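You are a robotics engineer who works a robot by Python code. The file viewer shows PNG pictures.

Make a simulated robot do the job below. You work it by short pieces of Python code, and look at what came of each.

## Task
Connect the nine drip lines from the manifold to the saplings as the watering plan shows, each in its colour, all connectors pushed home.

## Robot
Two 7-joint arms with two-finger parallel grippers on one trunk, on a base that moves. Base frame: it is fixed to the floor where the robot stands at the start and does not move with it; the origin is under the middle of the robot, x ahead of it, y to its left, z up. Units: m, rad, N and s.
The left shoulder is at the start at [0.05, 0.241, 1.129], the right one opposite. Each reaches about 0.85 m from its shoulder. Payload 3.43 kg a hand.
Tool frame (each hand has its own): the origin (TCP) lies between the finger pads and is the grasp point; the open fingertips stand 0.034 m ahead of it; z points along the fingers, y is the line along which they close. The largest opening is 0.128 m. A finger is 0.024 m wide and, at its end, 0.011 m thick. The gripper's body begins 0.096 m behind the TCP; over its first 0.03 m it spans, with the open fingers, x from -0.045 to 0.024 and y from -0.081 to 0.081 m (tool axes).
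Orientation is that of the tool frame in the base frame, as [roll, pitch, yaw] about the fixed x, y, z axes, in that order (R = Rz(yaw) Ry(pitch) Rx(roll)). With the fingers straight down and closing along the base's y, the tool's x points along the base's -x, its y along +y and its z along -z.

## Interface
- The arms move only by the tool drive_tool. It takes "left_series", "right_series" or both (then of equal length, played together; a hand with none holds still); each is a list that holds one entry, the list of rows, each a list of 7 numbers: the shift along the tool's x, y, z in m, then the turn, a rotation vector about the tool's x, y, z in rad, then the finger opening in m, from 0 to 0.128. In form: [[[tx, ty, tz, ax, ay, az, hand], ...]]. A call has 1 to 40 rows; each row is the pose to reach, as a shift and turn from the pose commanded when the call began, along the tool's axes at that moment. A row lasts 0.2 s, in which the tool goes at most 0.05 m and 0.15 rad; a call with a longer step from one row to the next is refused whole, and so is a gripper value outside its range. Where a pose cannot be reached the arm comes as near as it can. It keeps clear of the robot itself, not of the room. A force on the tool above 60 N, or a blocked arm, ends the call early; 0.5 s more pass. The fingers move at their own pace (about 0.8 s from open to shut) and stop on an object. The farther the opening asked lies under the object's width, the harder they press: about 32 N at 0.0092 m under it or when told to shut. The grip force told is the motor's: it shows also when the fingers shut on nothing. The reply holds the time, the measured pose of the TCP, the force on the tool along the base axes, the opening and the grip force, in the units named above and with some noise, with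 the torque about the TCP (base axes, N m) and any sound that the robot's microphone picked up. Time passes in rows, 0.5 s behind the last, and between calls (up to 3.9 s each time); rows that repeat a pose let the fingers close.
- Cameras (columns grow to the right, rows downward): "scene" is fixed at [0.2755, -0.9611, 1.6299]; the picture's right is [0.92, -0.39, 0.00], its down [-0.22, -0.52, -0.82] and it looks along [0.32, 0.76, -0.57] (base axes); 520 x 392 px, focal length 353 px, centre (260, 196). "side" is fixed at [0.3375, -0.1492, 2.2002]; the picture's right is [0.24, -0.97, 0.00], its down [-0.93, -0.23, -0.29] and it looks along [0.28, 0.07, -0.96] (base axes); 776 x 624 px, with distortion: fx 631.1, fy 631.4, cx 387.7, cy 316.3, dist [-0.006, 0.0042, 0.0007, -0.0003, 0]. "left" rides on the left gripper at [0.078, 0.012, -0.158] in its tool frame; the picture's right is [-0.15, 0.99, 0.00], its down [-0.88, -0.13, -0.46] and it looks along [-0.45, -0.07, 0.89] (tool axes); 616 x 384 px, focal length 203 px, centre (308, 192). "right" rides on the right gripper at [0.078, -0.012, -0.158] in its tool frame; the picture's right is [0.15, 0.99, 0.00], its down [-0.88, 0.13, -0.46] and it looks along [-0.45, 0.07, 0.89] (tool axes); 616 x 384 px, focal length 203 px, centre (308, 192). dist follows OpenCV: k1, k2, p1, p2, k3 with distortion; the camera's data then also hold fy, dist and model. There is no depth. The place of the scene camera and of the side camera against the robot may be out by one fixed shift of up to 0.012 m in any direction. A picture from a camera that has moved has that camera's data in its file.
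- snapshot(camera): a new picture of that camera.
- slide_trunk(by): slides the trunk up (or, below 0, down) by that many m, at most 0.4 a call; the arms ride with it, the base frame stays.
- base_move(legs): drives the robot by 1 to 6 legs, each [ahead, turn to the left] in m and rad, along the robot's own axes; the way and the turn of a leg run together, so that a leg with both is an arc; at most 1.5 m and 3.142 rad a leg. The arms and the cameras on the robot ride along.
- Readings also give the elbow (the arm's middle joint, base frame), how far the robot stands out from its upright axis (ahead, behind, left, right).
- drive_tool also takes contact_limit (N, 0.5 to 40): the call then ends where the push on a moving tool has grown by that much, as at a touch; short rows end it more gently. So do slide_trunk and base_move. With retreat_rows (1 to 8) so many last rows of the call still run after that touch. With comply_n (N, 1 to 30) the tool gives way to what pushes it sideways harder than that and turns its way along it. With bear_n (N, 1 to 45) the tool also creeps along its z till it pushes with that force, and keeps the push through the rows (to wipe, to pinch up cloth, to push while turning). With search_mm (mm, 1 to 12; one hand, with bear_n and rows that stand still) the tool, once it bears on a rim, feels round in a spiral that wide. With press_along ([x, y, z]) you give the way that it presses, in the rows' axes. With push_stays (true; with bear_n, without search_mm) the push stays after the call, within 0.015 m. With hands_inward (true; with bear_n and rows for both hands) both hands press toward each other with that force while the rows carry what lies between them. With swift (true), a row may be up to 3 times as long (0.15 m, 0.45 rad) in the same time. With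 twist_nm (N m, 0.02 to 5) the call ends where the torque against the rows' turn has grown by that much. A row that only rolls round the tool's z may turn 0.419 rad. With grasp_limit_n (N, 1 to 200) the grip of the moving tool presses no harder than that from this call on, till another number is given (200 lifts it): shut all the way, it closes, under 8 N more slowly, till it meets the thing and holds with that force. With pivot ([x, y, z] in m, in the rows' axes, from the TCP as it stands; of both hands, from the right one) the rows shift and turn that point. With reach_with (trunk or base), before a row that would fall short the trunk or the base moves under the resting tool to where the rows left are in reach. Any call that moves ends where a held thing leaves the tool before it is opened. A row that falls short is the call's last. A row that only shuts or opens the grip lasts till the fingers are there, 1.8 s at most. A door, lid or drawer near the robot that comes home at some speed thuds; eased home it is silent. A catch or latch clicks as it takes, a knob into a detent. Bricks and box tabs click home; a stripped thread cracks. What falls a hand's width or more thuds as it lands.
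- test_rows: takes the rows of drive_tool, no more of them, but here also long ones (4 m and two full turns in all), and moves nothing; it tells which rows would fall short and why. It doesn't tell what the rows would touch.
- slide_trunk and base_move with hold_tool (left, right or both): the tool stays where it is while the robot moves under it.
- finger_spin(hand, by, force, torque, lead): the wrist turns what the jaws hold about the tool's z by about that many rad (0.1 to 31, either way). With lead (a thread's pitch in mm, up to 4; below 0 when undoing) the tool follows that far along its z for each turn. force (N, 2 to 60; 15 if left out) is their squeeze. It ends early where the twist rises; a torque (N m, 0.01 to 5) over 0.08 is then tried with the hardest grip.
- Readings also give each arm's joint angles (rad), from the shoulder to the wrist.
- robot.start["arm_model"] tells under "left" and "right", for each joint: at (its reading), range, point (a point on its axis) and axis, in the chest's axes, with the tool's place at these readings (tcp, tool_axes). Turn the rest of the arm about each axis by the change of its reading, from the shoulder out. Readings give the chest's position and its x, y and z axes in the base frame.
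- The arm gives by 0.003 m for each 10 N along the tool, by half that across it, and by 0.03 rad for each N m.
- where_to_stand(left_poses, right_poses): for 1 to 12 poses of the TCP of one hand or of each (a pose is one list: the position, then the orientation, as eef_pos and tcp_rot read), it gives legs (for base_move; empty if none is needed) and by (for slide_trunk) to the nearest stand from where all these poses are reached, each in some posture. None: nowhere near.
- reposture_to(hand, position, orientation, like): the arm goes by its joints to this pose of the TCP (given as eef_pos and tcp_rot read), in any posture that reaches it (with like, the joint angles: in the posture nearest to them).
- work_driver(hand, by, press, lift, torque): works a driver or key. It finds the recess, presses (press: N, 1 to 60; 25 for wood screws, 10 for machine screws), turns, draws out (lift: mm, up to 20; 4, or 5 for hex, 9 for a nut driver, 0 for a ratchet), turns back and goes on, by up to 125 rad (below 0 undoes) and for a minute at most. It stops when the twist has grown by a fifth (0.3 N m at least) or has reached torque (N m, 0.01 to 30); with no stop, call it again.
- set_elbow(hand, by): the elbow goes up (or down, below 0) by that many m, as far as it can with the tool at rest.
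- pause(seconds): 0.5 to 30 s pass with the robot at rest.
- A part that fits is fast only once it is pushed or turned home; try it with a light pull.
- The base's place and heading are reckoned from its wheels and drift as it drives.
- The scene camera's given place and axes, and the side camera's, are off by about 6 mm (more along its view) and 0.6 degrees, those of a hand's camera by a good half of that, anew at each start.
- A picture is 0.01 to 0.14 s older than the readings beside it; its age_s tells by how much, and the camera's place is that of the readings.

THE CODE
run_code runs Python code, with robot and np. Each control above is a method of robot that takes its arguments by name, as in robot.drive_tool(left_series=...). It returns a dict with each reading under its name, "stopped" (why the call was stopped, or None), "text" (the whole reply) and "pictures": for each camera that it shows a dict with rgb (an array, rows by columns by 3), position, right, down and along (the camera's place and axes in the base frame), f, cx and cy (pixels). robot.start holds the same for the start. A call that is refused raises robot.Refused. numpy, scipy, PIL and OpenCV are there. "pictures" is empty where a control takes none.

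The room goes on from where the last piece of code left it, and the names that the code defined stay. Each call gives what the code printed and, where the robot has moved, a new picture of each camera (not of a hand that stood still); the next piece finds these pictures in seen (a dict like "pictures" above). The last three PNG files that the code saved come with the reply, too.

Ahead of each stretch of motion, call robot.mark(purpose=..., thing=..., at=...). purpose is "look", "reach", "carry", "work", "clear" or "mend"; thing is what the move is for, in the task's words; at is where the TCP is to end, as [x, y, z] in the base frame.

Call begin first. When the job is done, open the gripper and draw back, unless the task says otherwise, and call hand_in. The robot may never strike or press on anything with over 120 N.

Request:
begin()

```text
The code runs in /workdir/runs/start0.
time_s: 0.0
left_eef_pos: [0.2914, 0.0881, 1.2169]
left_tcp_rot: [-3.141, 0.001, 3.142]
left_contact_force: [0.0, -0.9, 0.2]
left_ft_torque: [-0.01, 0.03, 0.02]
left_gripper_width: 0.1281
left_finger_force: 0.1
left_joint angles: [2.236, 0.433, -1.234, 1.703, -0.815, 2.011, -1.585]
left_elbow: [0.2745, 0.3541, 1.3093]
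right_eef_pos: [0.3161, -0.1978, 1.2772]
right_tcp_rot: [-3.141, 0.001, 3.142]
right_contact_force: [0.1, 0.4, 0.2]
right_ft_torque: [0.02, 0.01, -0.03]
right_gripper_width: 0.1281
right_finger_force: 0.1
right_joint angles: [2.772, 0.614, -1.92, 1.513, -0.616, 2.011, -2.197]
right_elbow: [0.1523, -0.405, 1.3716]
trunk travel left (down, up): [-0.3, 0.101]
robot x, y, heading: [-0.0019, 0.0033, -0.003]
stands out: [0.364, 0.28, 0.42, 0.476]
chest position: [-0.0003, -0.0014, 1.1295]
chest axes: [[1.0, 0.0, 0.0], [0.0, 1.0, 0.0], [0.0, 0.0, 1.0]]
at 0 s; pictures: scene, right, left, side
```

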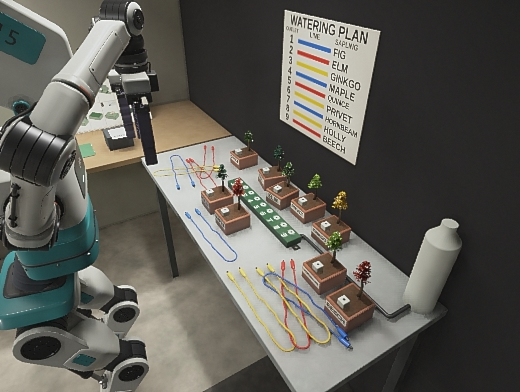

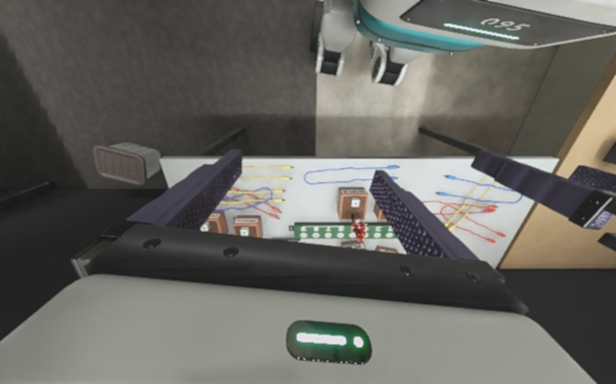

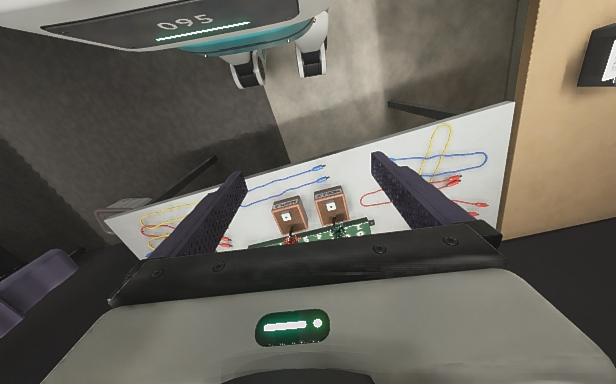

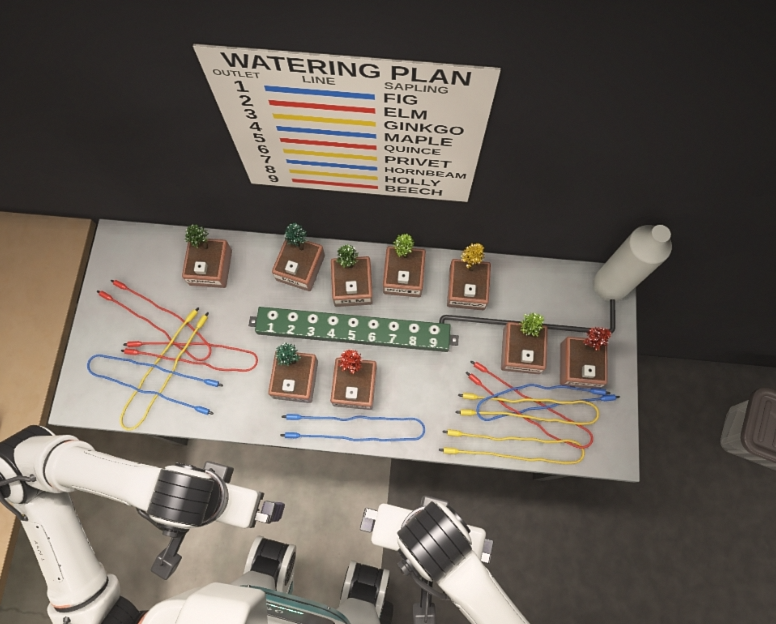

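```python
import numpy as np, cv2, json
from PIL import Image
print(robot.start.keys())
for k,v in robot.start.items():
    if k not in('pictures','text'): print(k,v)
P=robot.start['pictures']
for c,p in P.items():
    print(c,{k:(v if k!='rgb' else v.shape) for k,v in p.items()})
def crop(img,x0,y0,x1,y1,s,name):
    im=Image.fromarray(img[y0:y1,x0:x1]).resize((int((x1-x0)*s),int((y1-y0)*s)),Image.LANCZOS); im.save(name)
crop(P['side']['rgb'],160,205,420,425,5,'a.png')
crop(P['side']['rgb'],400,215,660,485,5,'b.png')
crop(P['scene']['rgb'],140,110,400,370,5,'c.png')
```

```text
dict_keys(['stopped', 'text', 'time_s', 'left_eef_pos', 'left_tcp_rot', 'left_contact_force', 'left_ft_torque', 'left_gripper_width', 'left_finger_force', 'left_joint angles', 'left_elbow', 'right_eef_pos', 'right_tcp_rot', 'right_contact_force', 'right_ft_torque', 'right_gripper_width', 'right_finger_force', 'right_joint angles', 'right_elbow', 'trunk travel left (down, up)', 'robot x, y, heading', 'stands out', 'chest position', 'chest axes', 'pictures', 'arm_model'])
stopped None
time_s 0.0
left_eef_pos [0.2914, 0.0881, 1.2169]
left_tcp_rot [-3.141, 0.001, 3.142]
left_contact_force [0.0, -0.9, 0.2]
left_ft_torque [-0.01, 0.03, 0.02]
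left_gripper_width 0.1281
left_finger_force 0.1
left_joint angles [2.236, 0.433, -1.234, 1.703, -0.815, 2.011, -1.585]
left_elbow [0.2745, 0.3541, 1.3093]
right_eef_pos [0.3161, -0.1978, 1.2772]
right_tcp_rot [-3.141, 0.001, 3.142]
right_contact_force [0.1, 0.4, 0.2]
right_ft_torque [0.02, 0.01, -0.03]
right_gripper_width 0.1281
right_finger_force 0.1
right_joint angles [2.772, 0.614, -1.92, 1.513, -0.616, 2.011, -2.197]
right_elbow [0.1523, -0.405, 1.3716]
trunk travel left (down, up) [-0.3, 0.101]
robot x, y, heading [-0.0019, 0.0033, -0.003]
stands out [0.364, 0.28, 0.42, 0.476]
chest position [-0.0003, -0.0014, 1.1295]
chest axes [[1.0, 0.0, 0.0], [0.0, 1.0, 0.0], [0.0, 0.0, 1.0]]
arm_model {'left': {'at': [2.23577, 0.43249, -1.23412, 1.70327, -0.81489, 2.00992, -1.58493], 'range': [[-1.15192, 2.96706], [-0.40143, 2.56563], [-2.56563, 2.56563], [0.03491, 2.51327], [-2.86234, 2.86234], [-2.00713, 2.00713], [-3.00197, 3.00197]], 'point': [[0.05, 0.1768, 0.0], [0.05, 0.2412, 0.0], [0.1164, 0.2801, 0.0521], [0.2736, 0.354, 0.1837], [0.2893, 0.2732, 0.2371], [0.2918, 0.0886, 0.3239], [0.2918, 0.0886, 0.2689]], 'axis': [[0.0, -1.0, 0.0], [-0.617, 0.0, 0.7869], [-0.7144, -0.4192, -0.5602], [0.6914, -0.2999, -0.6573], [-0.0123, 0.9047, -0.4258], [0.9999, 0.0143, 0.0016], [-0.0016, 0.0006, 1.0]], 'slides': [False, False, False, False, False, False, False], 'tcp': [0.2921, 0.0884, 0.0879], 'tool_axes': [[-1.0, -0.0001, -0.0016], [-0.0001, 1.0, -0.0006], [0.0016, -0.0006, -1.0]]}, 'right': {'at': [2.77176, 0.61505, -1.91934, 1.51337, -0.61662, 2.00992, -2.19719], 'range': [[-1.15192, 2.96706], [-0.40143, 2.56563], [-2.56563, 2.56563], [0.03491, 2.51327], [-2.86234, 2.86234], [-2.00713, 2.00713], [-3.00197, 3.00197]], 'point': [[0.05, -0.1767, 0.0], [0.05, -0.2411, 0.0], [0.0775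, -0.2948, 0.0708], [0.1518, -0.4047, 0.2437], [0.208, -0.3467, 0.2993], [0.3163, -0.1971, 0.3861], [0.3163, -0.1971, 0.3311]], 'axis': [[0.0, -1.0, 0.0], [0.9324, 0.0, -0.3614], [0.2952, -0.577, 0.7615], [-0.8051, 0.2789, 0.5234], [0.5305, 0.7333, 0.4253], [-0.8102, 0.5862, 0.0], [0.0001, 0.0001, -1.0]], 'slides': [False, False, False, False, False, False, False], 'tcp': [0.3163, -0.1971, 0.1501], 'tool_axes': [[-1.0, 0.0, -0.0001], [0.0, 1.0, 0.0001], [0.0001, 0.0001, -1.0]]}}
scene {'position': array([ 0.2755, -0.9611,  1.6299]), 'right': array([ 0.9218, -0.3877,  0.    ]), 'down': array([-0.2199, -0.5227, -0.8237]), 'along': array([ 0.3194,  0.7592, -0.5671]), 'f': 353.2, 'cx': 260.0, 'cy': 196.0, 'age_s': 0.072, 'rgb': (392, 520, 3)}
right {'position': array([ 0.2384, -0.2084,  1.4374]), 'right': array([-1.463e-01,  9.892e-01,  5.000e-04]), 'down': array([0.8807, 0.13  , 0.4555]), 'along': array([ 0.4505,  0.0671, -0.8903]), 'f': 203.3, 'cx': 308.0, 'cy': 192.0, 'age_s': 0.074, 'rgb': (384, 616, 3)}
left {'position': array([0.2142, 0.0993, 1.3751]), 'right': array([ 1.453e-01,  9.893e-01, -2.000e-04]), 'down': array([ 0.8798, -0.1291,  0.4575]), 'along': array([ 0.4526, -0.0666, -0.8892]), 'f': 203.3, 'cx': 308.0, 'cy': 192.0, 'age_s': 0.066, 'rgb': (384, 616, 3)}
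side {'position': array([ 0.3375, -0.1492,  2.2002]), 'right': array([ 0.2385, -0.9711,  0.    ]), 'down': array([-0.9295, -0.2283, -0.2897]), 'along': array([ 0.2813,  0.0691, -0.9571]), 'f': 631.1, 'cx': 387.7, 'cy': 316.3, 'fy': 631.4, 'dist': array([-0.006 ,  0.0042,  0.0007, -0.0003,  0.    ]), 'model': 'radial', 'age_s': 0.07, 'rgb': (624, 776, 3)}
at 0 s; pictures: a.png, b.png, c.png
```

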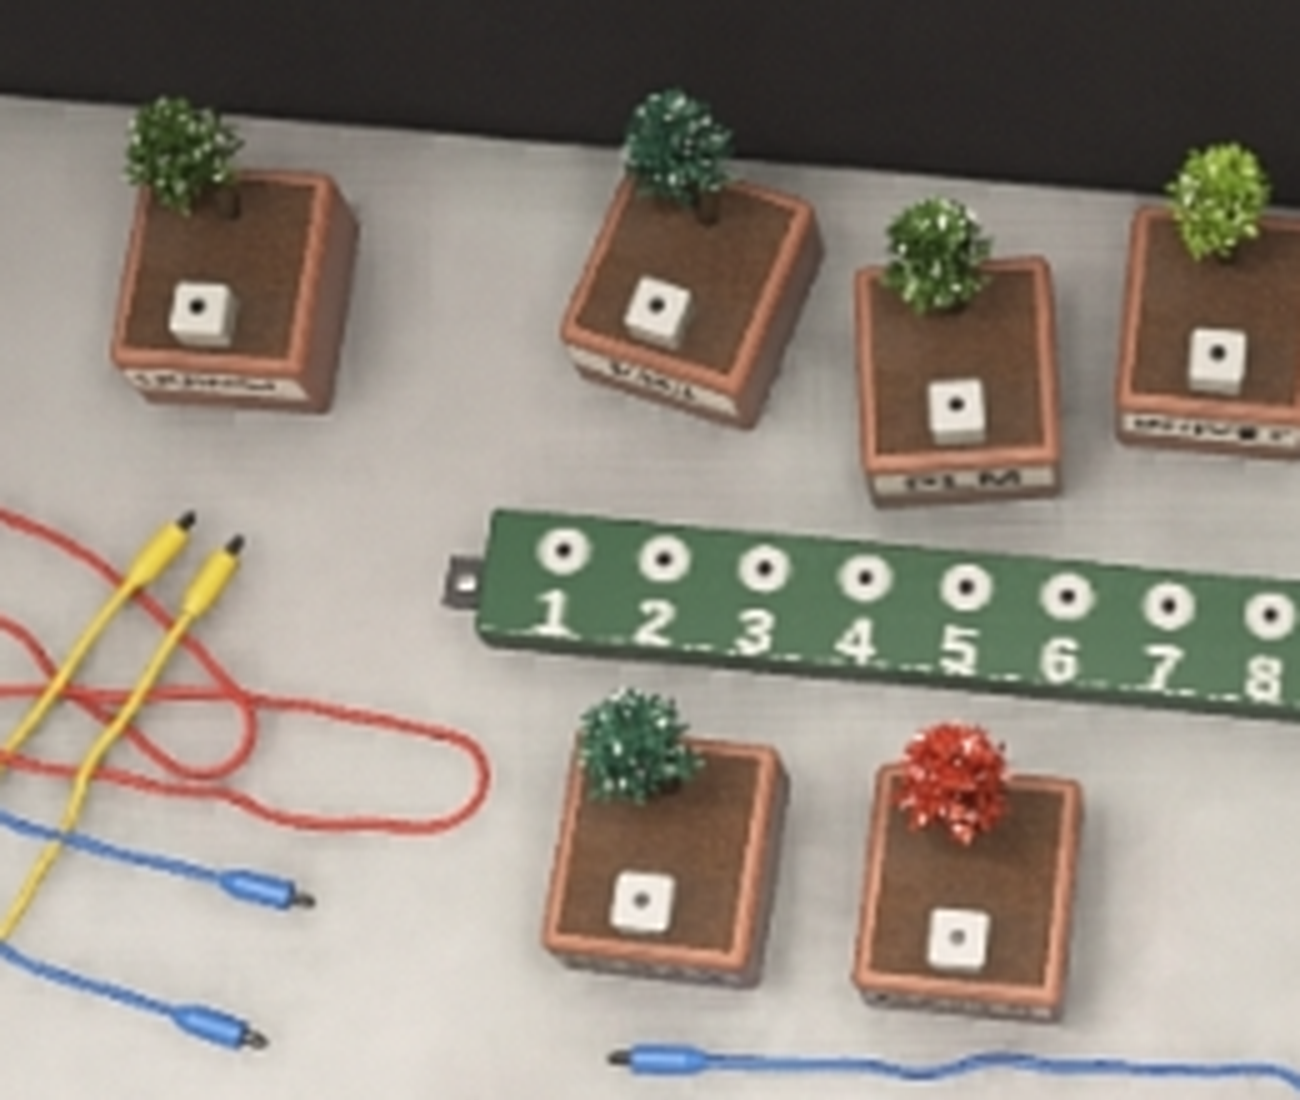

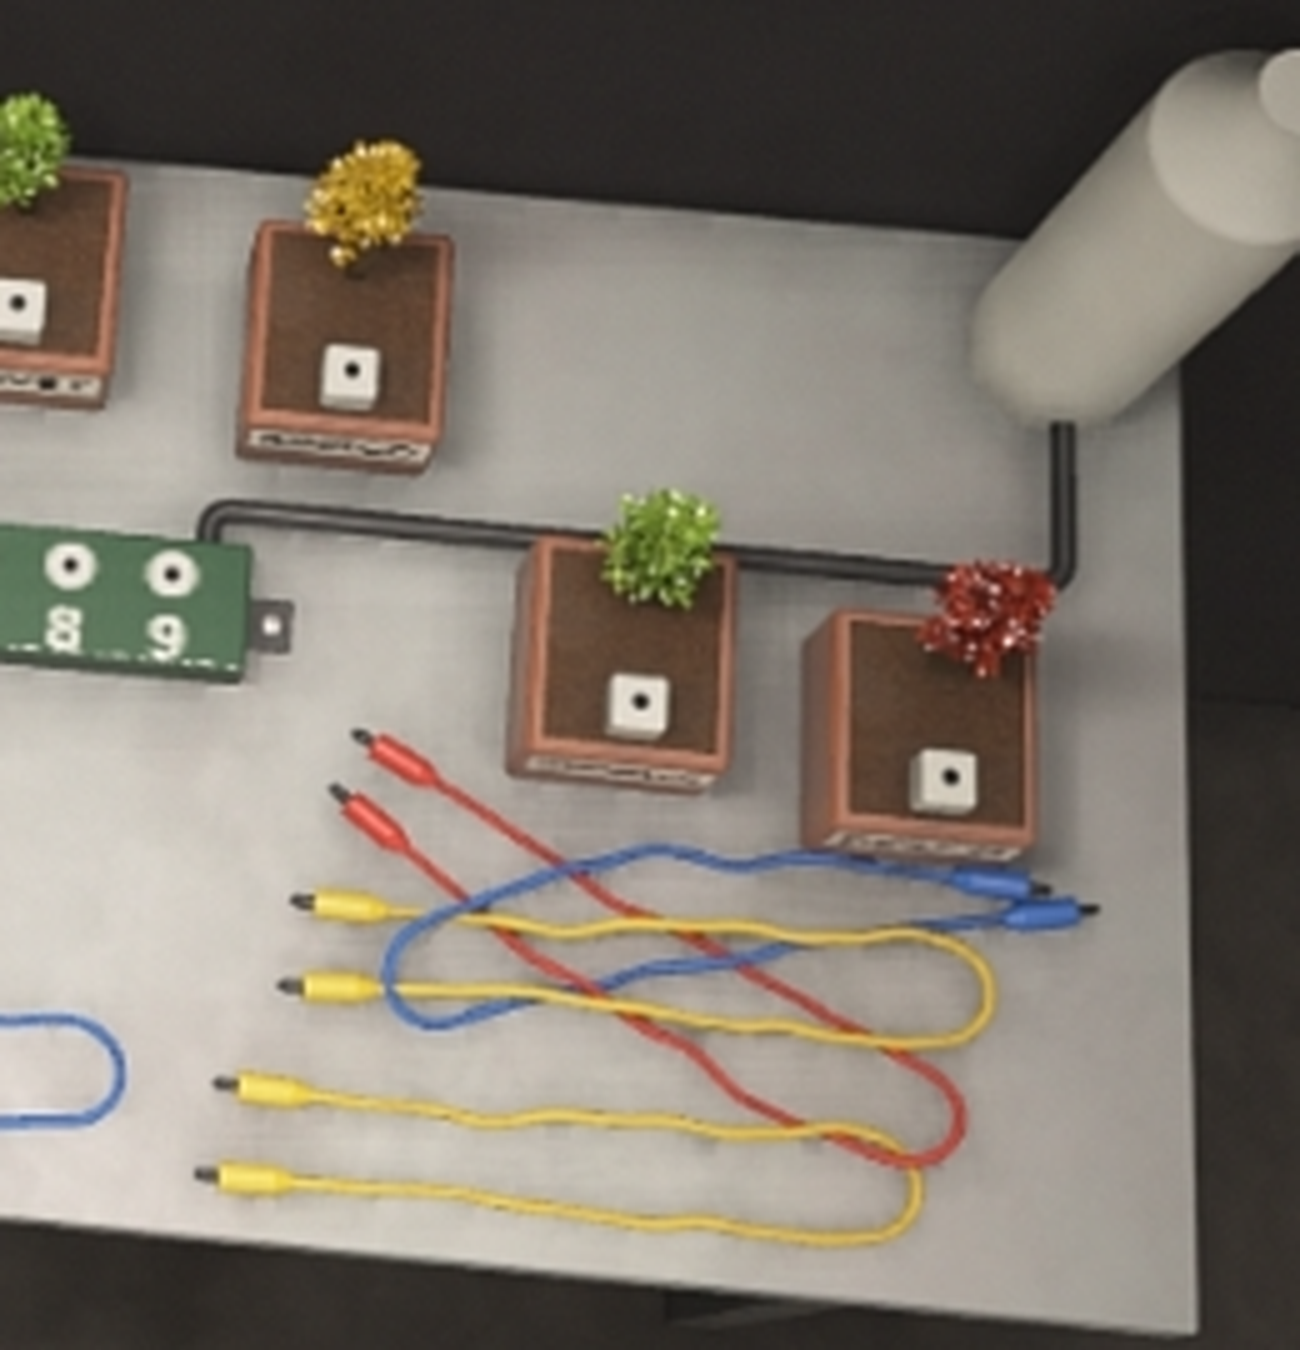

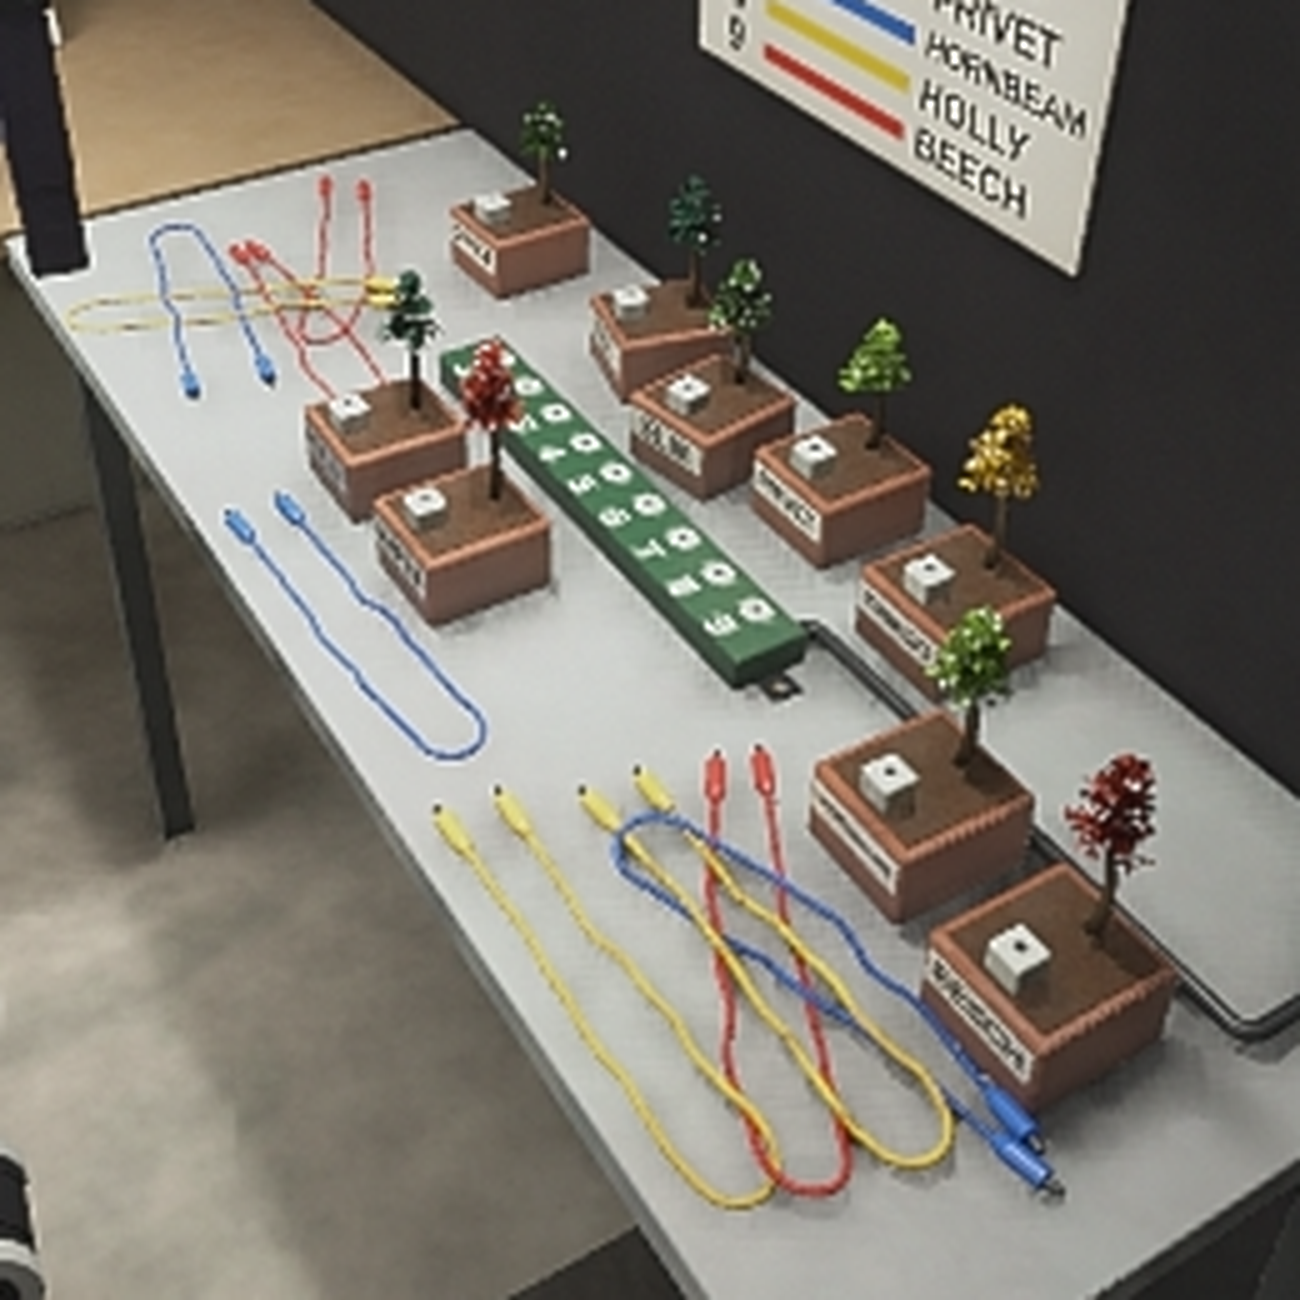

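```python
import time
t=time.time()
def snap(c,n=1):
    acc=None
    for i in range(n):
        r=robot.snapshot(camera=c); p=r['pictures'][c]
        acc=p['rgb'].astype(float) if acc is None else acc+p['rgb']
    p=dict(p); p['rgb']=(acc/n).round().astype(np.uint8); return p
S0={c:snap(c,4) for c in ['side','scene','left','right']}
print(time.time()-t)
r=robot.snapshot(camera='side'); print(r.keys(), r['text'])
crop(S0['side']['rgb'],180,30,520,215,4,'a.png')
crop(S0['left']['rgb'],230,110,520,260,5,'b.png')
crop(S0['right']['rgb'],190,140,560,280,4,'c.png')
```

```text
10.19216775894165
dict_keys(['stopped', 'text', 'taken', 'pictures']) taken
at 0 s; pictures: a.png, b.png, c.png
```

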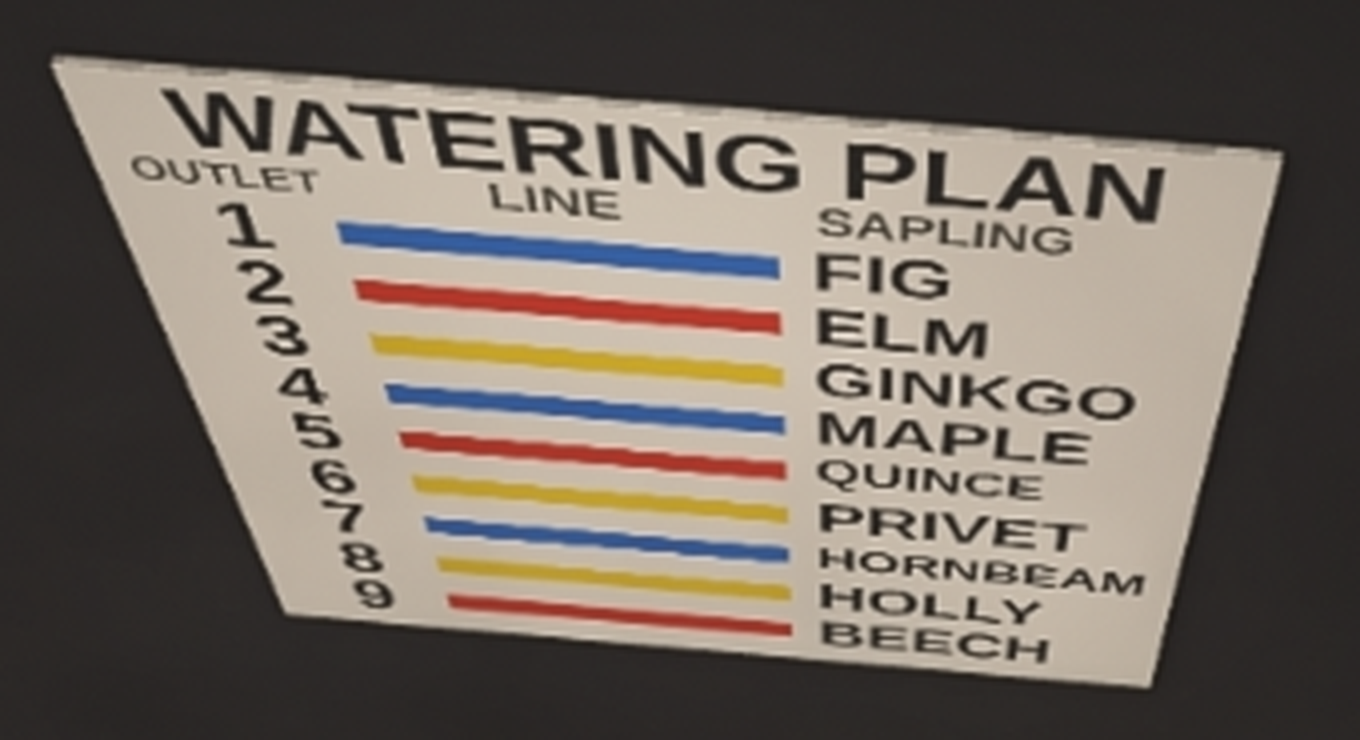

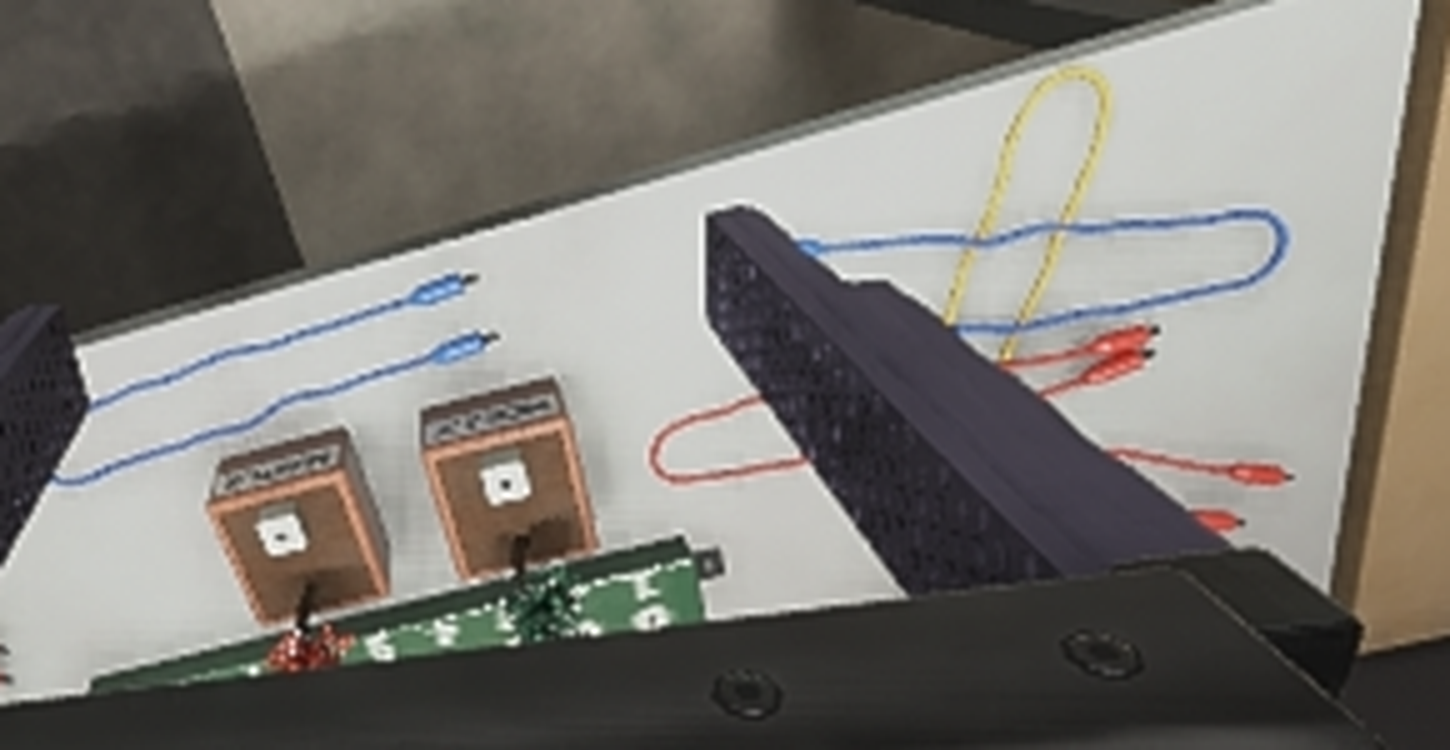

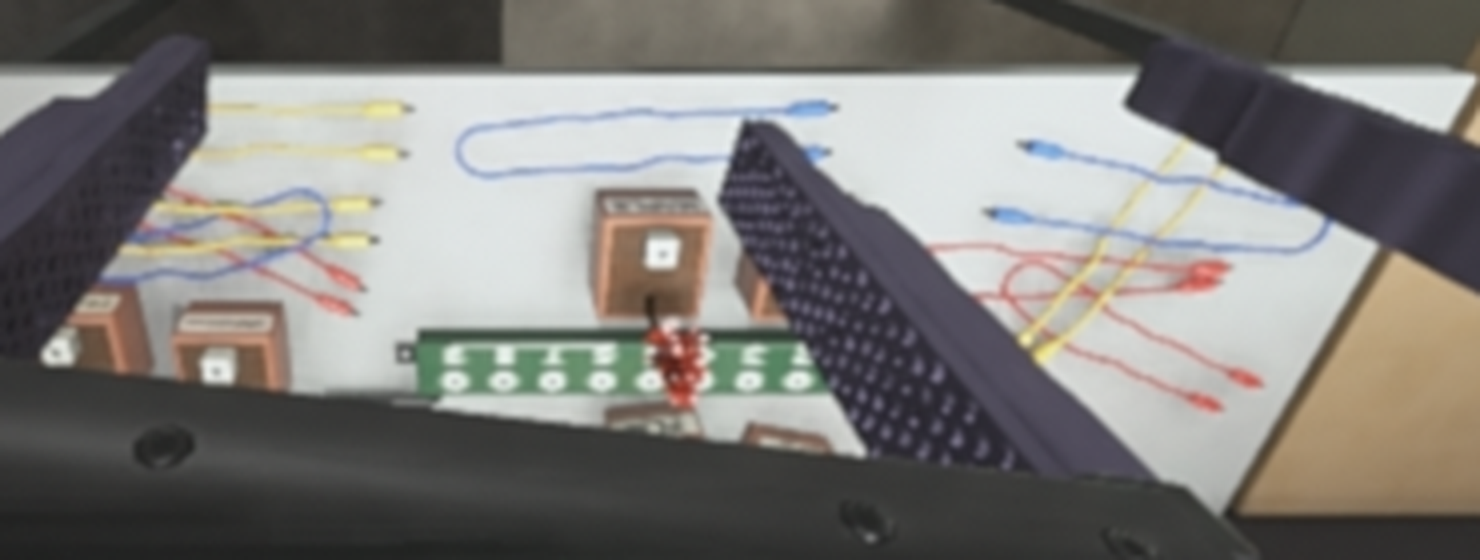

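```python
from scipy.spatial.transform import Rotation as Rot
from scipy.optimize import least_squares
def camR(p): 
    R=np.array([p['right'],p['down'],p['along']]).T
    u,s,vt=np.linalg.svd(R); return u@vt
def proj(p,X):
    X=np.atleast_2d(np.array(X,float)); q=(X-p['position'])@camR(p)
    x=q[:,0]/q[:,2]; y=q[:,1]/q[:,2]
    if 'dist' in p:
        k1,k2,p1,p2,k3=p['dist']; r2=x*x+y*y; k=1+k1*r2+k2*r2*r2+k3*r2**3
        x,y=x*k+2*p1*x*y+p2*(r2+2*x*x), y*k+p1*(r2+2*y*y)+2*p2*x*y
    return np.c_[p['f']*x+p['cx'],p.get('fy',p['f'])*y+p['cy']]
def ray(p,uv):
    x=(uv[0]-p['cx'])/p['f']; y=(uv[1]-p['cy'])/p.get('fy',p['f'])
    if 'dist' in p:
        x,y=cv2.undistortPoints(np.array([[[x,y]]],float),np.eye(3),np.array(p['dist'],float))[0,0]
    d=camR(p)@np.array([x,y,1]); return d/np.linalg.norm(d)
def onz(p,uv,z):
    d=ray(p,uv); return p['position']+d*(z-p['position'][2])/d[2]
def tri(obs):
    A=np.zeros((3,3));b=np.zeros(3)
    for p,uv in obs:
        d=ray(p,uv); M=np.eye(3)-np.outer(d,d); A+=M;b+=M@p['position']
    X=np.linalg.solve(A,b); return X,[np.round(proj(p,X)[0]-uv,1) for p,uv in obs]
np.set_printoptions(precision=4,suppress=True,linewidth=160)
# pixel coords: continuous (edge = 0), from the enlarged crops
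A_=lambda x,y:(160+x/5,205+y/5)
B_=lambda x,y:(400+x/5,215+y/5)
C_=lambda x,y:(140+x/5,110+y/5)
L_=lambda x,y:(230+x/5,110+y/5)
R_=lambda x,y:(190+x/4,140+y/4)
OB={
'o1':dict(side=A_(563,550),left=L_(652,619)),
'o2':dict(side=A_(664,559),right=R_(797,380)),
'o3':dict(side=A_(764,568),scene=C_(555,412),right=R_(749,381)),
'o4':dict(side=A_(865,578),scene=C_(585,442)),
'o5':dict(side=A_(966,587),scene=C_(616,472)),
'o6':dict(side=A_(1067,596),scene=C_(649,504),right=R_(602,381)),
'o7':dict(side=A_(1168,606),scene=C_(683,538),right=R_(553,381)),
'o8':dict(side=B_(70,565),scene=C_(719,573),right=R_(504,381)),
'o9':dict(side=B_(172,574),scene=C_(757,609),right=R_(455,381)),
'quince':dict(side=A_(197,306),scene=C_(491,200)),
'fig':dict(side=A_(656,305),scene=C_(629,294)),
'elm':dict(side=A_(956,404),scene=C_(688,387)),
'privet':dict(side=A_(1217,353),scene=C_(814,447)),
'ginkgo':dict(side=B_(352,370),scene=C_(929,568)),
'hornbeam':dict(side=B_(641,701),scene=C_(890,774),right=R_(215,371)),
'beech':dict(side=B_(951,777),scene=C_(1020,946),right=R_(57,352)),
'holly':dict(side=A_(641,900),scene=C_(348,404),left=L_(506,484)),
'maple':dict(side=A_(957,936),scene=C_(424,499),left=L_(281,537),right=R_(662,254)),
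'Bm1':dict(side=A_(609,1058),scene=C_(277,490),left=L_(497,337),right=R_(832,152)),
'Bl1':dict(side=A_(315,902),scene=C_(270,385),right=R_(984,212)),
'Bl2':dict(side=A_(268,1042),scene=C_(194,400),right=R_(1018,145)),
'Ya1':dict(side=B_(194,1173),scene=C_(436,804),right=R_(414,109)),
'Ya2':dict(side=B_(213,1083),scene=C_(497,785),right=R_(410,154)),
'Yb1':dict(side=B_(278,986),scene=C_(582,785),right=R_(382,202)),
'Yb2':dict(side=B_(290,901),scene=C_(636,765),right=R_(380,240)),
'Rr1':dict(side=B_(331,786),scene=C_(716,746),right=R_(367,290)),
'Rr2':dict(side=B_(352,733),scene=C_(756,742),right=R_(360,314)),
'Br1':dict(side=B_(1100,910),scene=C_(1062,1195)),
'Br2':dict(side=B_(1052,890),scene=C_(1042,1150)),
}
for k,o in OB.items():
    X,e=tri([(S0[c],np.array(uv)) for c,uv in o.items()]); print(k,X,list(o),e)
crop(S0['side']['rgb'],40,260,280,445,5,'a.png')
crop(S0['side']['rgb'],260,385,500,475,5,'b.png')
crop(S0['scene']['rgb'],135,125,265,215,10,'c.png')
```

```text
o1 [0.6847 0.2104 0.8164] ['side', 'left'] [array([-1.1, -0.4]), array([-0.8, -0.1])]
o2 [0.6845 0.1626 0.8298] ['side', 'right'] [array([-2.1,  1. ]), array([-1.3,  0.6])]
o3 [0.6856 0.1127 0.8495] ['side', 'scene', 'right'] [array([-1.9,  1.3]), array([-0.8,  1.4]), array([-0.6,  2.5])]
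o4 [0.6938 0.0633 0.857 ] ['side', 'scene'] [array([ 0. , -0.1]), array([-0.,  0.])]
o5 [0.7005 0.0187 0.8565] ['side', 'scene'] [array([ 0., -0.]), array([-0.,  0.])]
o6 [ 0.7069 -0.0208  0.846 ] ['side', 'scene', 'right'] [array([-2.1,  0.9]), array([-0.8,  1.4]), array([-0.9,  2.2])]
o7 [ 0.7137 -0.0655  0.8448] ['side', 'scene', 'right'] [array([-2.1,  0.8]), array([-0.8,  1.3]), array([-0.9,  2. ])]
o8 [ 0.7207 -0.1104  0.8442] ['side', 'scene', 'right'] [array([-2.2,  0.7]), array([-0.7,  1.4]), array([-1.,  2.])]
o9 [ 0.7276 -0.1554  0.844 ] ['side', 'scene', 'right'] [array([-2.3,  0.7]), array([-0.7,  1.4]), array([-1.,  2.])]
quince [0.7305 0.3716 0.91  ] ['side', 'scene'] [array([ 0.2, -0.3]), array([-0.2,  0. ])]
fig [0.7795 0.1772 0.907 ] ['side', 'scene'] [array([ 0.1, -0.2]), array([-0.1,  0. ])]
elm [0.7673 0.0381 0.9036] ['side', 'scene'] [array([ 0.1, -0.1]), array([-0.1,  0. ])]
privet [ 0.8177 -0.0668  0.9027] ['side', 'scene'] [array([ 0. , -0.1]), array([-0.1,  0. ])]
ginkgo [ 0.8225 -0.2156  0.9014] ['side', 'scene'] [array([-0. ,  0.1]), array([ 0., -0.])]
hornbeam [ 0.7071 -0.3617  0.8902] ['side', 'scene', 'right'] [array([-2.2,  0.8]), array([-0.3,  1.3]), array([-0.9,  1.7])]
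beech [ 0.7066 -0.4938  0.8896] ['side', 'scene', 'right'] [array([-2.7,  0.4]), array([-0.3,  1.6]), array([-1.3,  1.6])]
holly [0.5226 0.117  0.8957] ['side', 'scene', 'left'] [array([-3.1,  0.8]), array([-0.7,  1.7]), array([-0.7,  3.1])]
maple [ 0.5387 -0.0143  0.8916] ['side', 'scene', 'left', 'right'] [array([-3.4,  1.4]), array([-0.8,  2.2]), array([-0.9,  2.1]), array([-0.1,  1.7])]
Bm1 [0.4609 0.1236 0.8273] ['side', 'scene', 'left', 'right'] [array([-2.8,  1.6]), array([-1.3,  2.1]), array([-1. ,  2.1]), array([0.3, 2.2])]
Bl1 [0.4943 0.2633 0.8345] ['side', 'scene', 'right'] [array([-1.4,  2.2]), array([-0.5,  1. ]), array([-0.5,  2.6])]
Bl2 [0.4315 0.2625 0.8368] ['side', 'scene', 'right'] [array([-1.1,  2.1]), array([-0.6,  0.9]), array([-0.4,  2.6])]
Ya1 [ 0.4745 -0.2233  0.8272] ['side', 'scene', 'right'] [array([-2.1,  1.3]), array([-0.8,  1.1]), array([-1. ,  2.2])]
Ya2 [ 0.5141 -0.2225  0.8265] ['side', 'scene', 'right'] [array([-2.3,  1.1]), array([-0.9,  1.2]), array([-1.2,  2.1])]
Yb1 [ 0.5628 -0.2412  0.8239] ['side', 'scene', 'right'] [array([-2.2,  0.7]), array([-1. ,  1.3]), array([-1.1,  2.1])]
Yb2 [ 0.6004 -0.2388  0.8237] ['side', 'scene', 'right'] [array([-2.1,  0.8]), array([-1. ,  1.5]), array([-1. ,  2.2])]
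Rr1 [ 0.6538 -0.2453  0.8249] ['side', 'scene', 'right'] [array([-2.3,  1.2]), array([-0.8,  1.6]), array([-0.9,  2.3])]
Rr2 [ 0.6806 -0.2497  0.823 ] ['side', 'scene', 'right'] [array([-2.3,  0.9]), array([-0.6,  1.4]), array([-0.9,  2. ])]
Br1 [ 0.6812 -0.5871  0.8284] ['side', 'scene'] [array([-0.5,  0.7]), array([ 0.8, -0.2])]
Br2 [ 0.6842 -0.5645  0.832 ] ['side', 'scene'] [array([-0.4,  0.7]), array([ 0.7, -0.2])]
at 0 s; pictures: a.png, b.png, c.png
```

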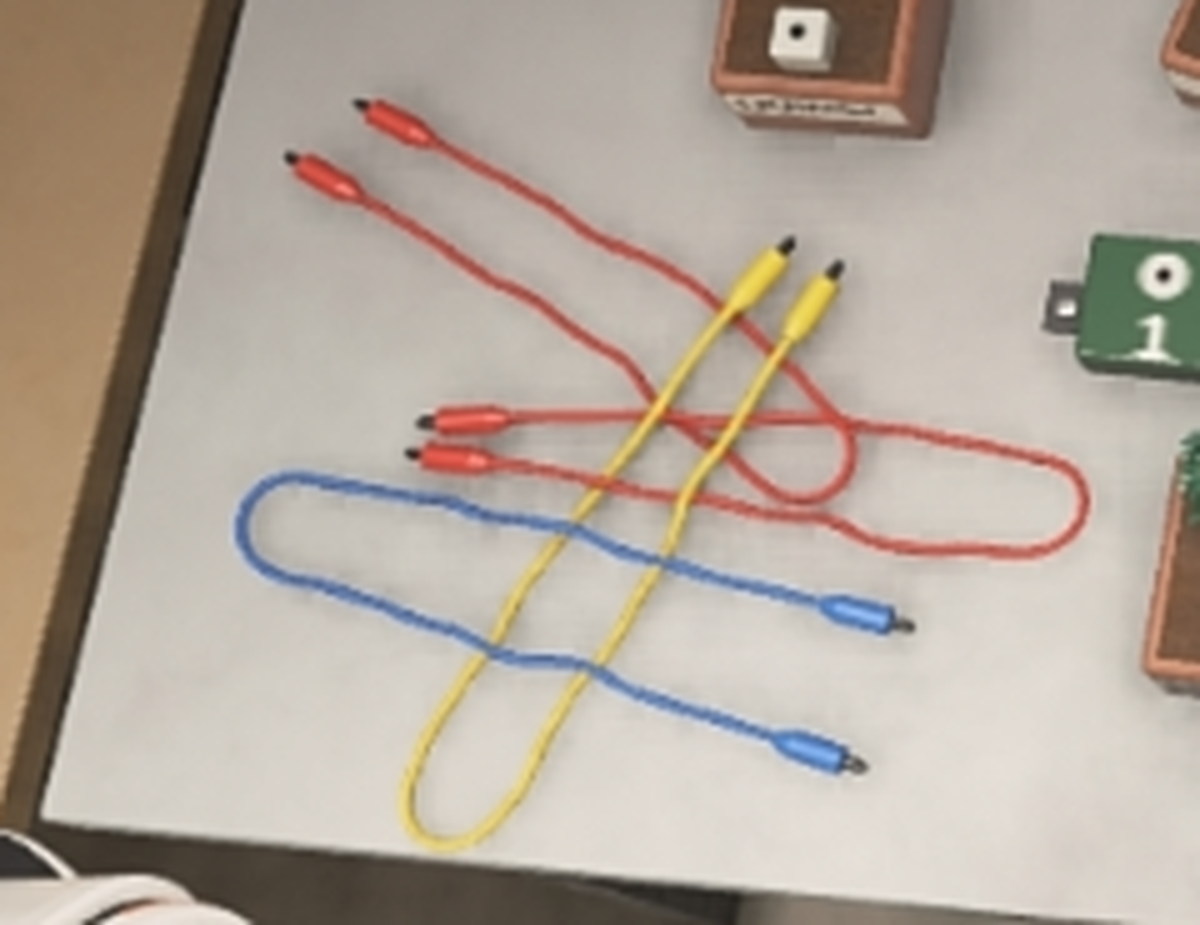

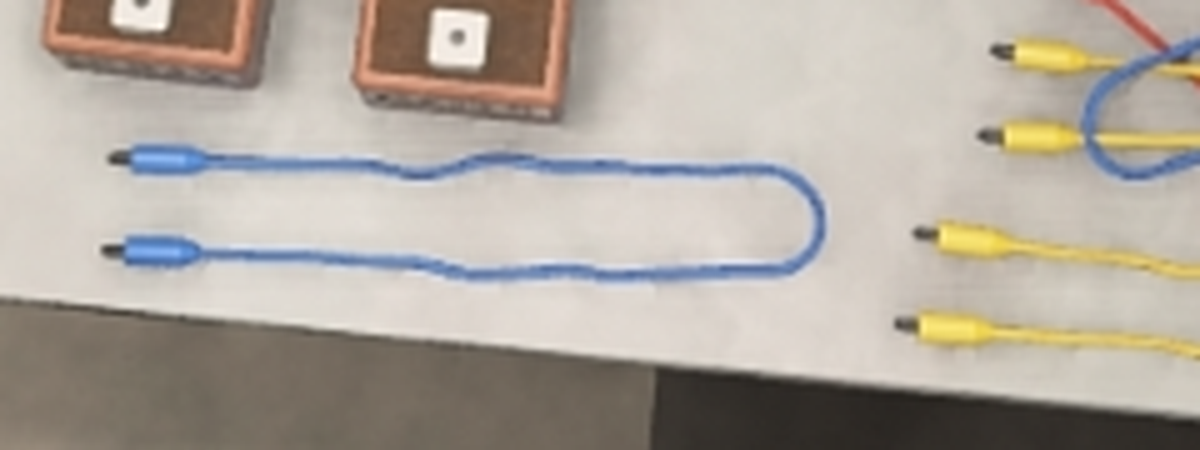

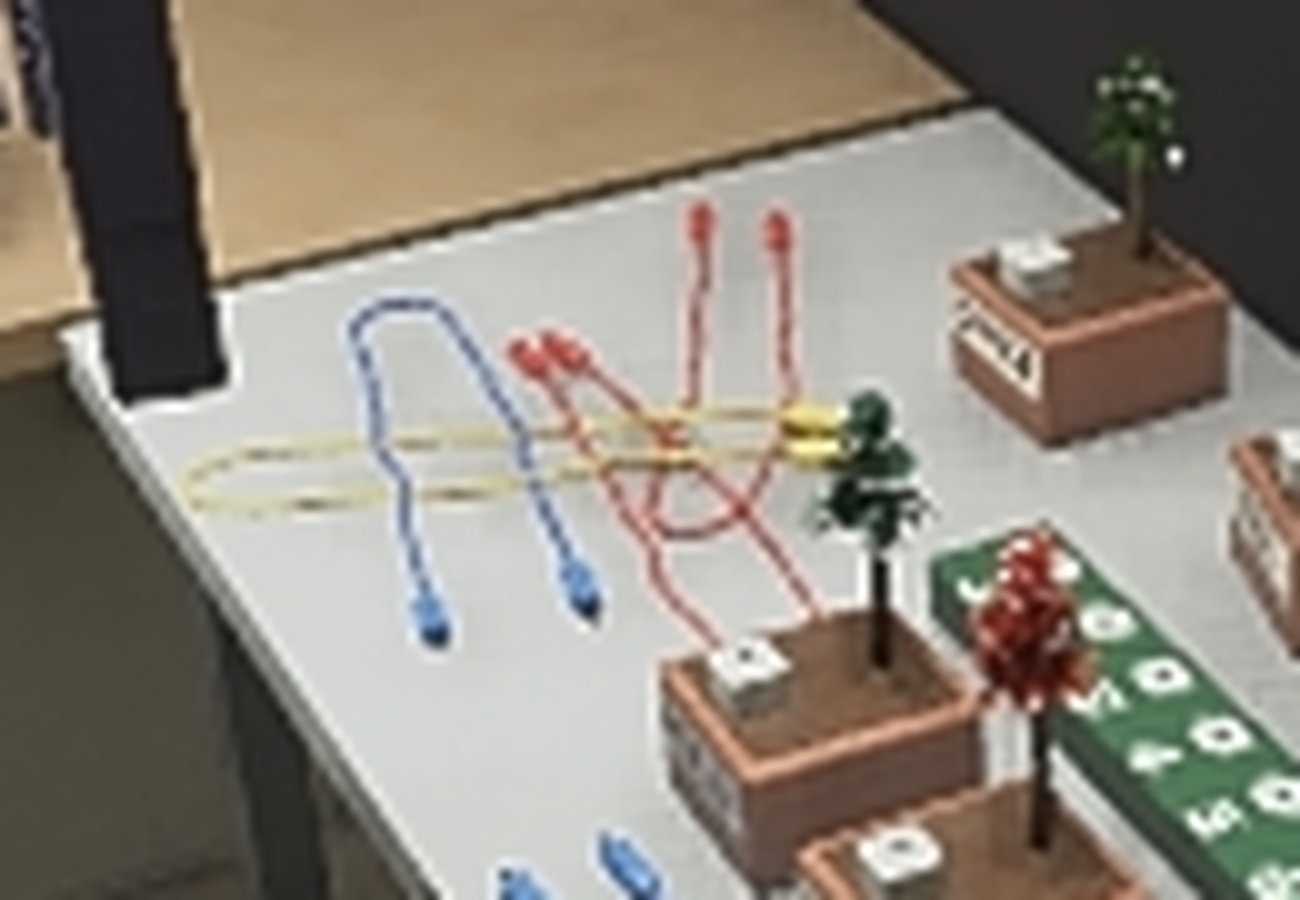

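```python
D_=lambda x,y:(40+x/5,260+y/5)
E_=lambda x,y:(260+x/5,385+y/5)
F_=lambda x,y:(135+x/10,125+y/10)
OB.update({
'Ra1':dict(side=D_(354,102),scene=F_(777,208),left=L_(1247,523),right=R_(1224,408)),
'Ra2':dict(side=D_(286,155),scene=F_(701,200),left=L_(1294,476),right=R_(1265,384)),
'Rb1':dict(side=D_(416,423),scene=F_(543,331),left=L_(1156,353),right=R_(1227,280)),
'Rb2':dict(side=D_(406,454),scene=F_(511,337),left=L_(1161,329),right=R_(1234,265)),
'Bm2':dict(side=E_(102,251),scene=C_(227,508),left=L_(480,277),right=R_(839,106)),
})
def adj(p,d):
    q=dict(p); R=Rot.from_rotvec(d[3:]).as_matrix()@camR(p)
    q['position']=p['position']+d[:3]; q['right'],q['down'],q['along']=R.T; return q
names=list(OB); cams=['side','scene','left','right']
def cls(k): return 0 if k[0]=='o' else (1 if k[0].islower() else 2)
X0=np.array([tri([(S0[c],np.array(uv)) for c,uv in OB[k].items()])[0][:2] for k in names])
def res(v):
    d=v[:24].reshape(4,6); h=v[24:27]; X=v[27:].reshape(-1,2); r=[]
    cs={c:adj(S0[c],d[i]) for i,c in enumerate(cams)}
    for k,x in zip(names,X):
        for c,uv in OB[k].items(): r+=list((proj(cs[c],[*x,h[cls(k)]])[0]-uv)/(0.3 if cls(k)<2 else 0.6))
    for i in range(4):
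        s=(0.009,0.0105) if i<2 else (0.003,0.007)
        r+=list(d[i,:3]/s[0])+list(d[i,3:]/s[1]*1.5)
    return np.array(r)
so=least_squares(res,np.r_[np.zeros(24),.85,.9,.83,X0.ravel()])
print(so.cost,so.x[:24].reshape(4,6),so.x[24:27])
cov=np.linalg.inv(so.jac.T@so.jac); print(np.sqrt(np.diag(cov))[24:33])
CAL={c:so.x[:24].reshape(4,6)[i] for i,c in enumerate(cams)}
PT={k:np.r_[x,so.x[24+cls(k)]] for k,x in zip(names,so.x[27:].reshape(-1,2))}
for k in PT: print(k,PT[k])
SD=adj(S0['side'],CAL['side']); SC=adj(S0['scene'],CAL['scene'])
crop(S0['side']['rgb'],130,300,230,400,12,'a.png')
crop(S0['side']['rgb'],455,370,625,470,8,'b.png')
crop(S0['scene']['rgb'],220,255,360,360,10,'c.png')
```

```text
14.23067170821723 [[-0.0023  0.0038  0.002   0.0019  0.0016  0.002 ]
 [-0.004   0.0001 -0.0041 -0.01   -0.004   0.004 ]
 [-0.0006 -0.      0.0014  0.0024 -0.0016 -0.001 ]
 [ 0.0013 -0.0004 -0.0012  0.0007 -0.0016 -0.0014]] [0.8308 0.8806 0.81  ]
[0.0051 0.0047 0.0053 0.0043 0.0038 0.0042 0.0036 0.0042 0.0034]
o1 [0.6761 0.2116 0.8308]
o2 [0.6831 0.1657 0.8308]
o3 [0.6899 0.1208 0.8308]
o4 [0.6962 0.0749 0.8308]
o5 [0.7031 0.0294 0.8308]
o6 [ 0.7101 -0.016   0.8308]
o7 [ 0.7166 -0.0616  0.8308]
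o8 [ 0.7235 -0.1073  0.8308]
o9 [ 0.7304 -0.1528  0.8308]
quince [0.7339 0.3917 0.8806]
fig [0.7836 0.1918 0.8806]
elm [0.7704 0.0489 0.8806]
privet [ 0.8217 -0.0579  0.8806]
ginkgo [ 0.8266 -0.2094  0.8806]
hornbeam [ 0.7088 -0.3611  0.8806]
beech [ 0.7081 -0.4944  0.8806]
holly [0.5234 0.1215 0.8806]
maple [ 0.5404 -0.0124  0.8806]
Bm1 [0.4629 0.1293 0.81  ]
Bl1 [0.497  0.2774 0.81  ]
Bl2 [0.433  0.2781 0.81  ]
Ya1 [ 0.4758 -0.2214  0.81  ]
Ya2 [ 0.5157 -0.2208  0.81  ]
Yb1 [ 0.5642 -0.2398  0.81  ]
Yb2 [ 0.6023 -0.2372  0.81  ]
Rr1 [ 0.6569 -0.2436  0.81  ]
Rr2 [ 0.6831 -0.2482  0.81  ]
Br1 [ 0.6838 -0.587   0.81  ]
Br2 [ 0.6879 -0.564   0.81  ]
Ra1 [0.6717 0.6108 0.81  ]
Ra2 [0.6387 0.6326 0.81  ]
Rb1 [0.5327 0.527  0.81  ]
Rb2 [0.5175 0.5262 0.81  ]
Bm2 [0.4232 0.1215 0.81  ]
at 0 s; pictures: a.png, b.png, c.png
```

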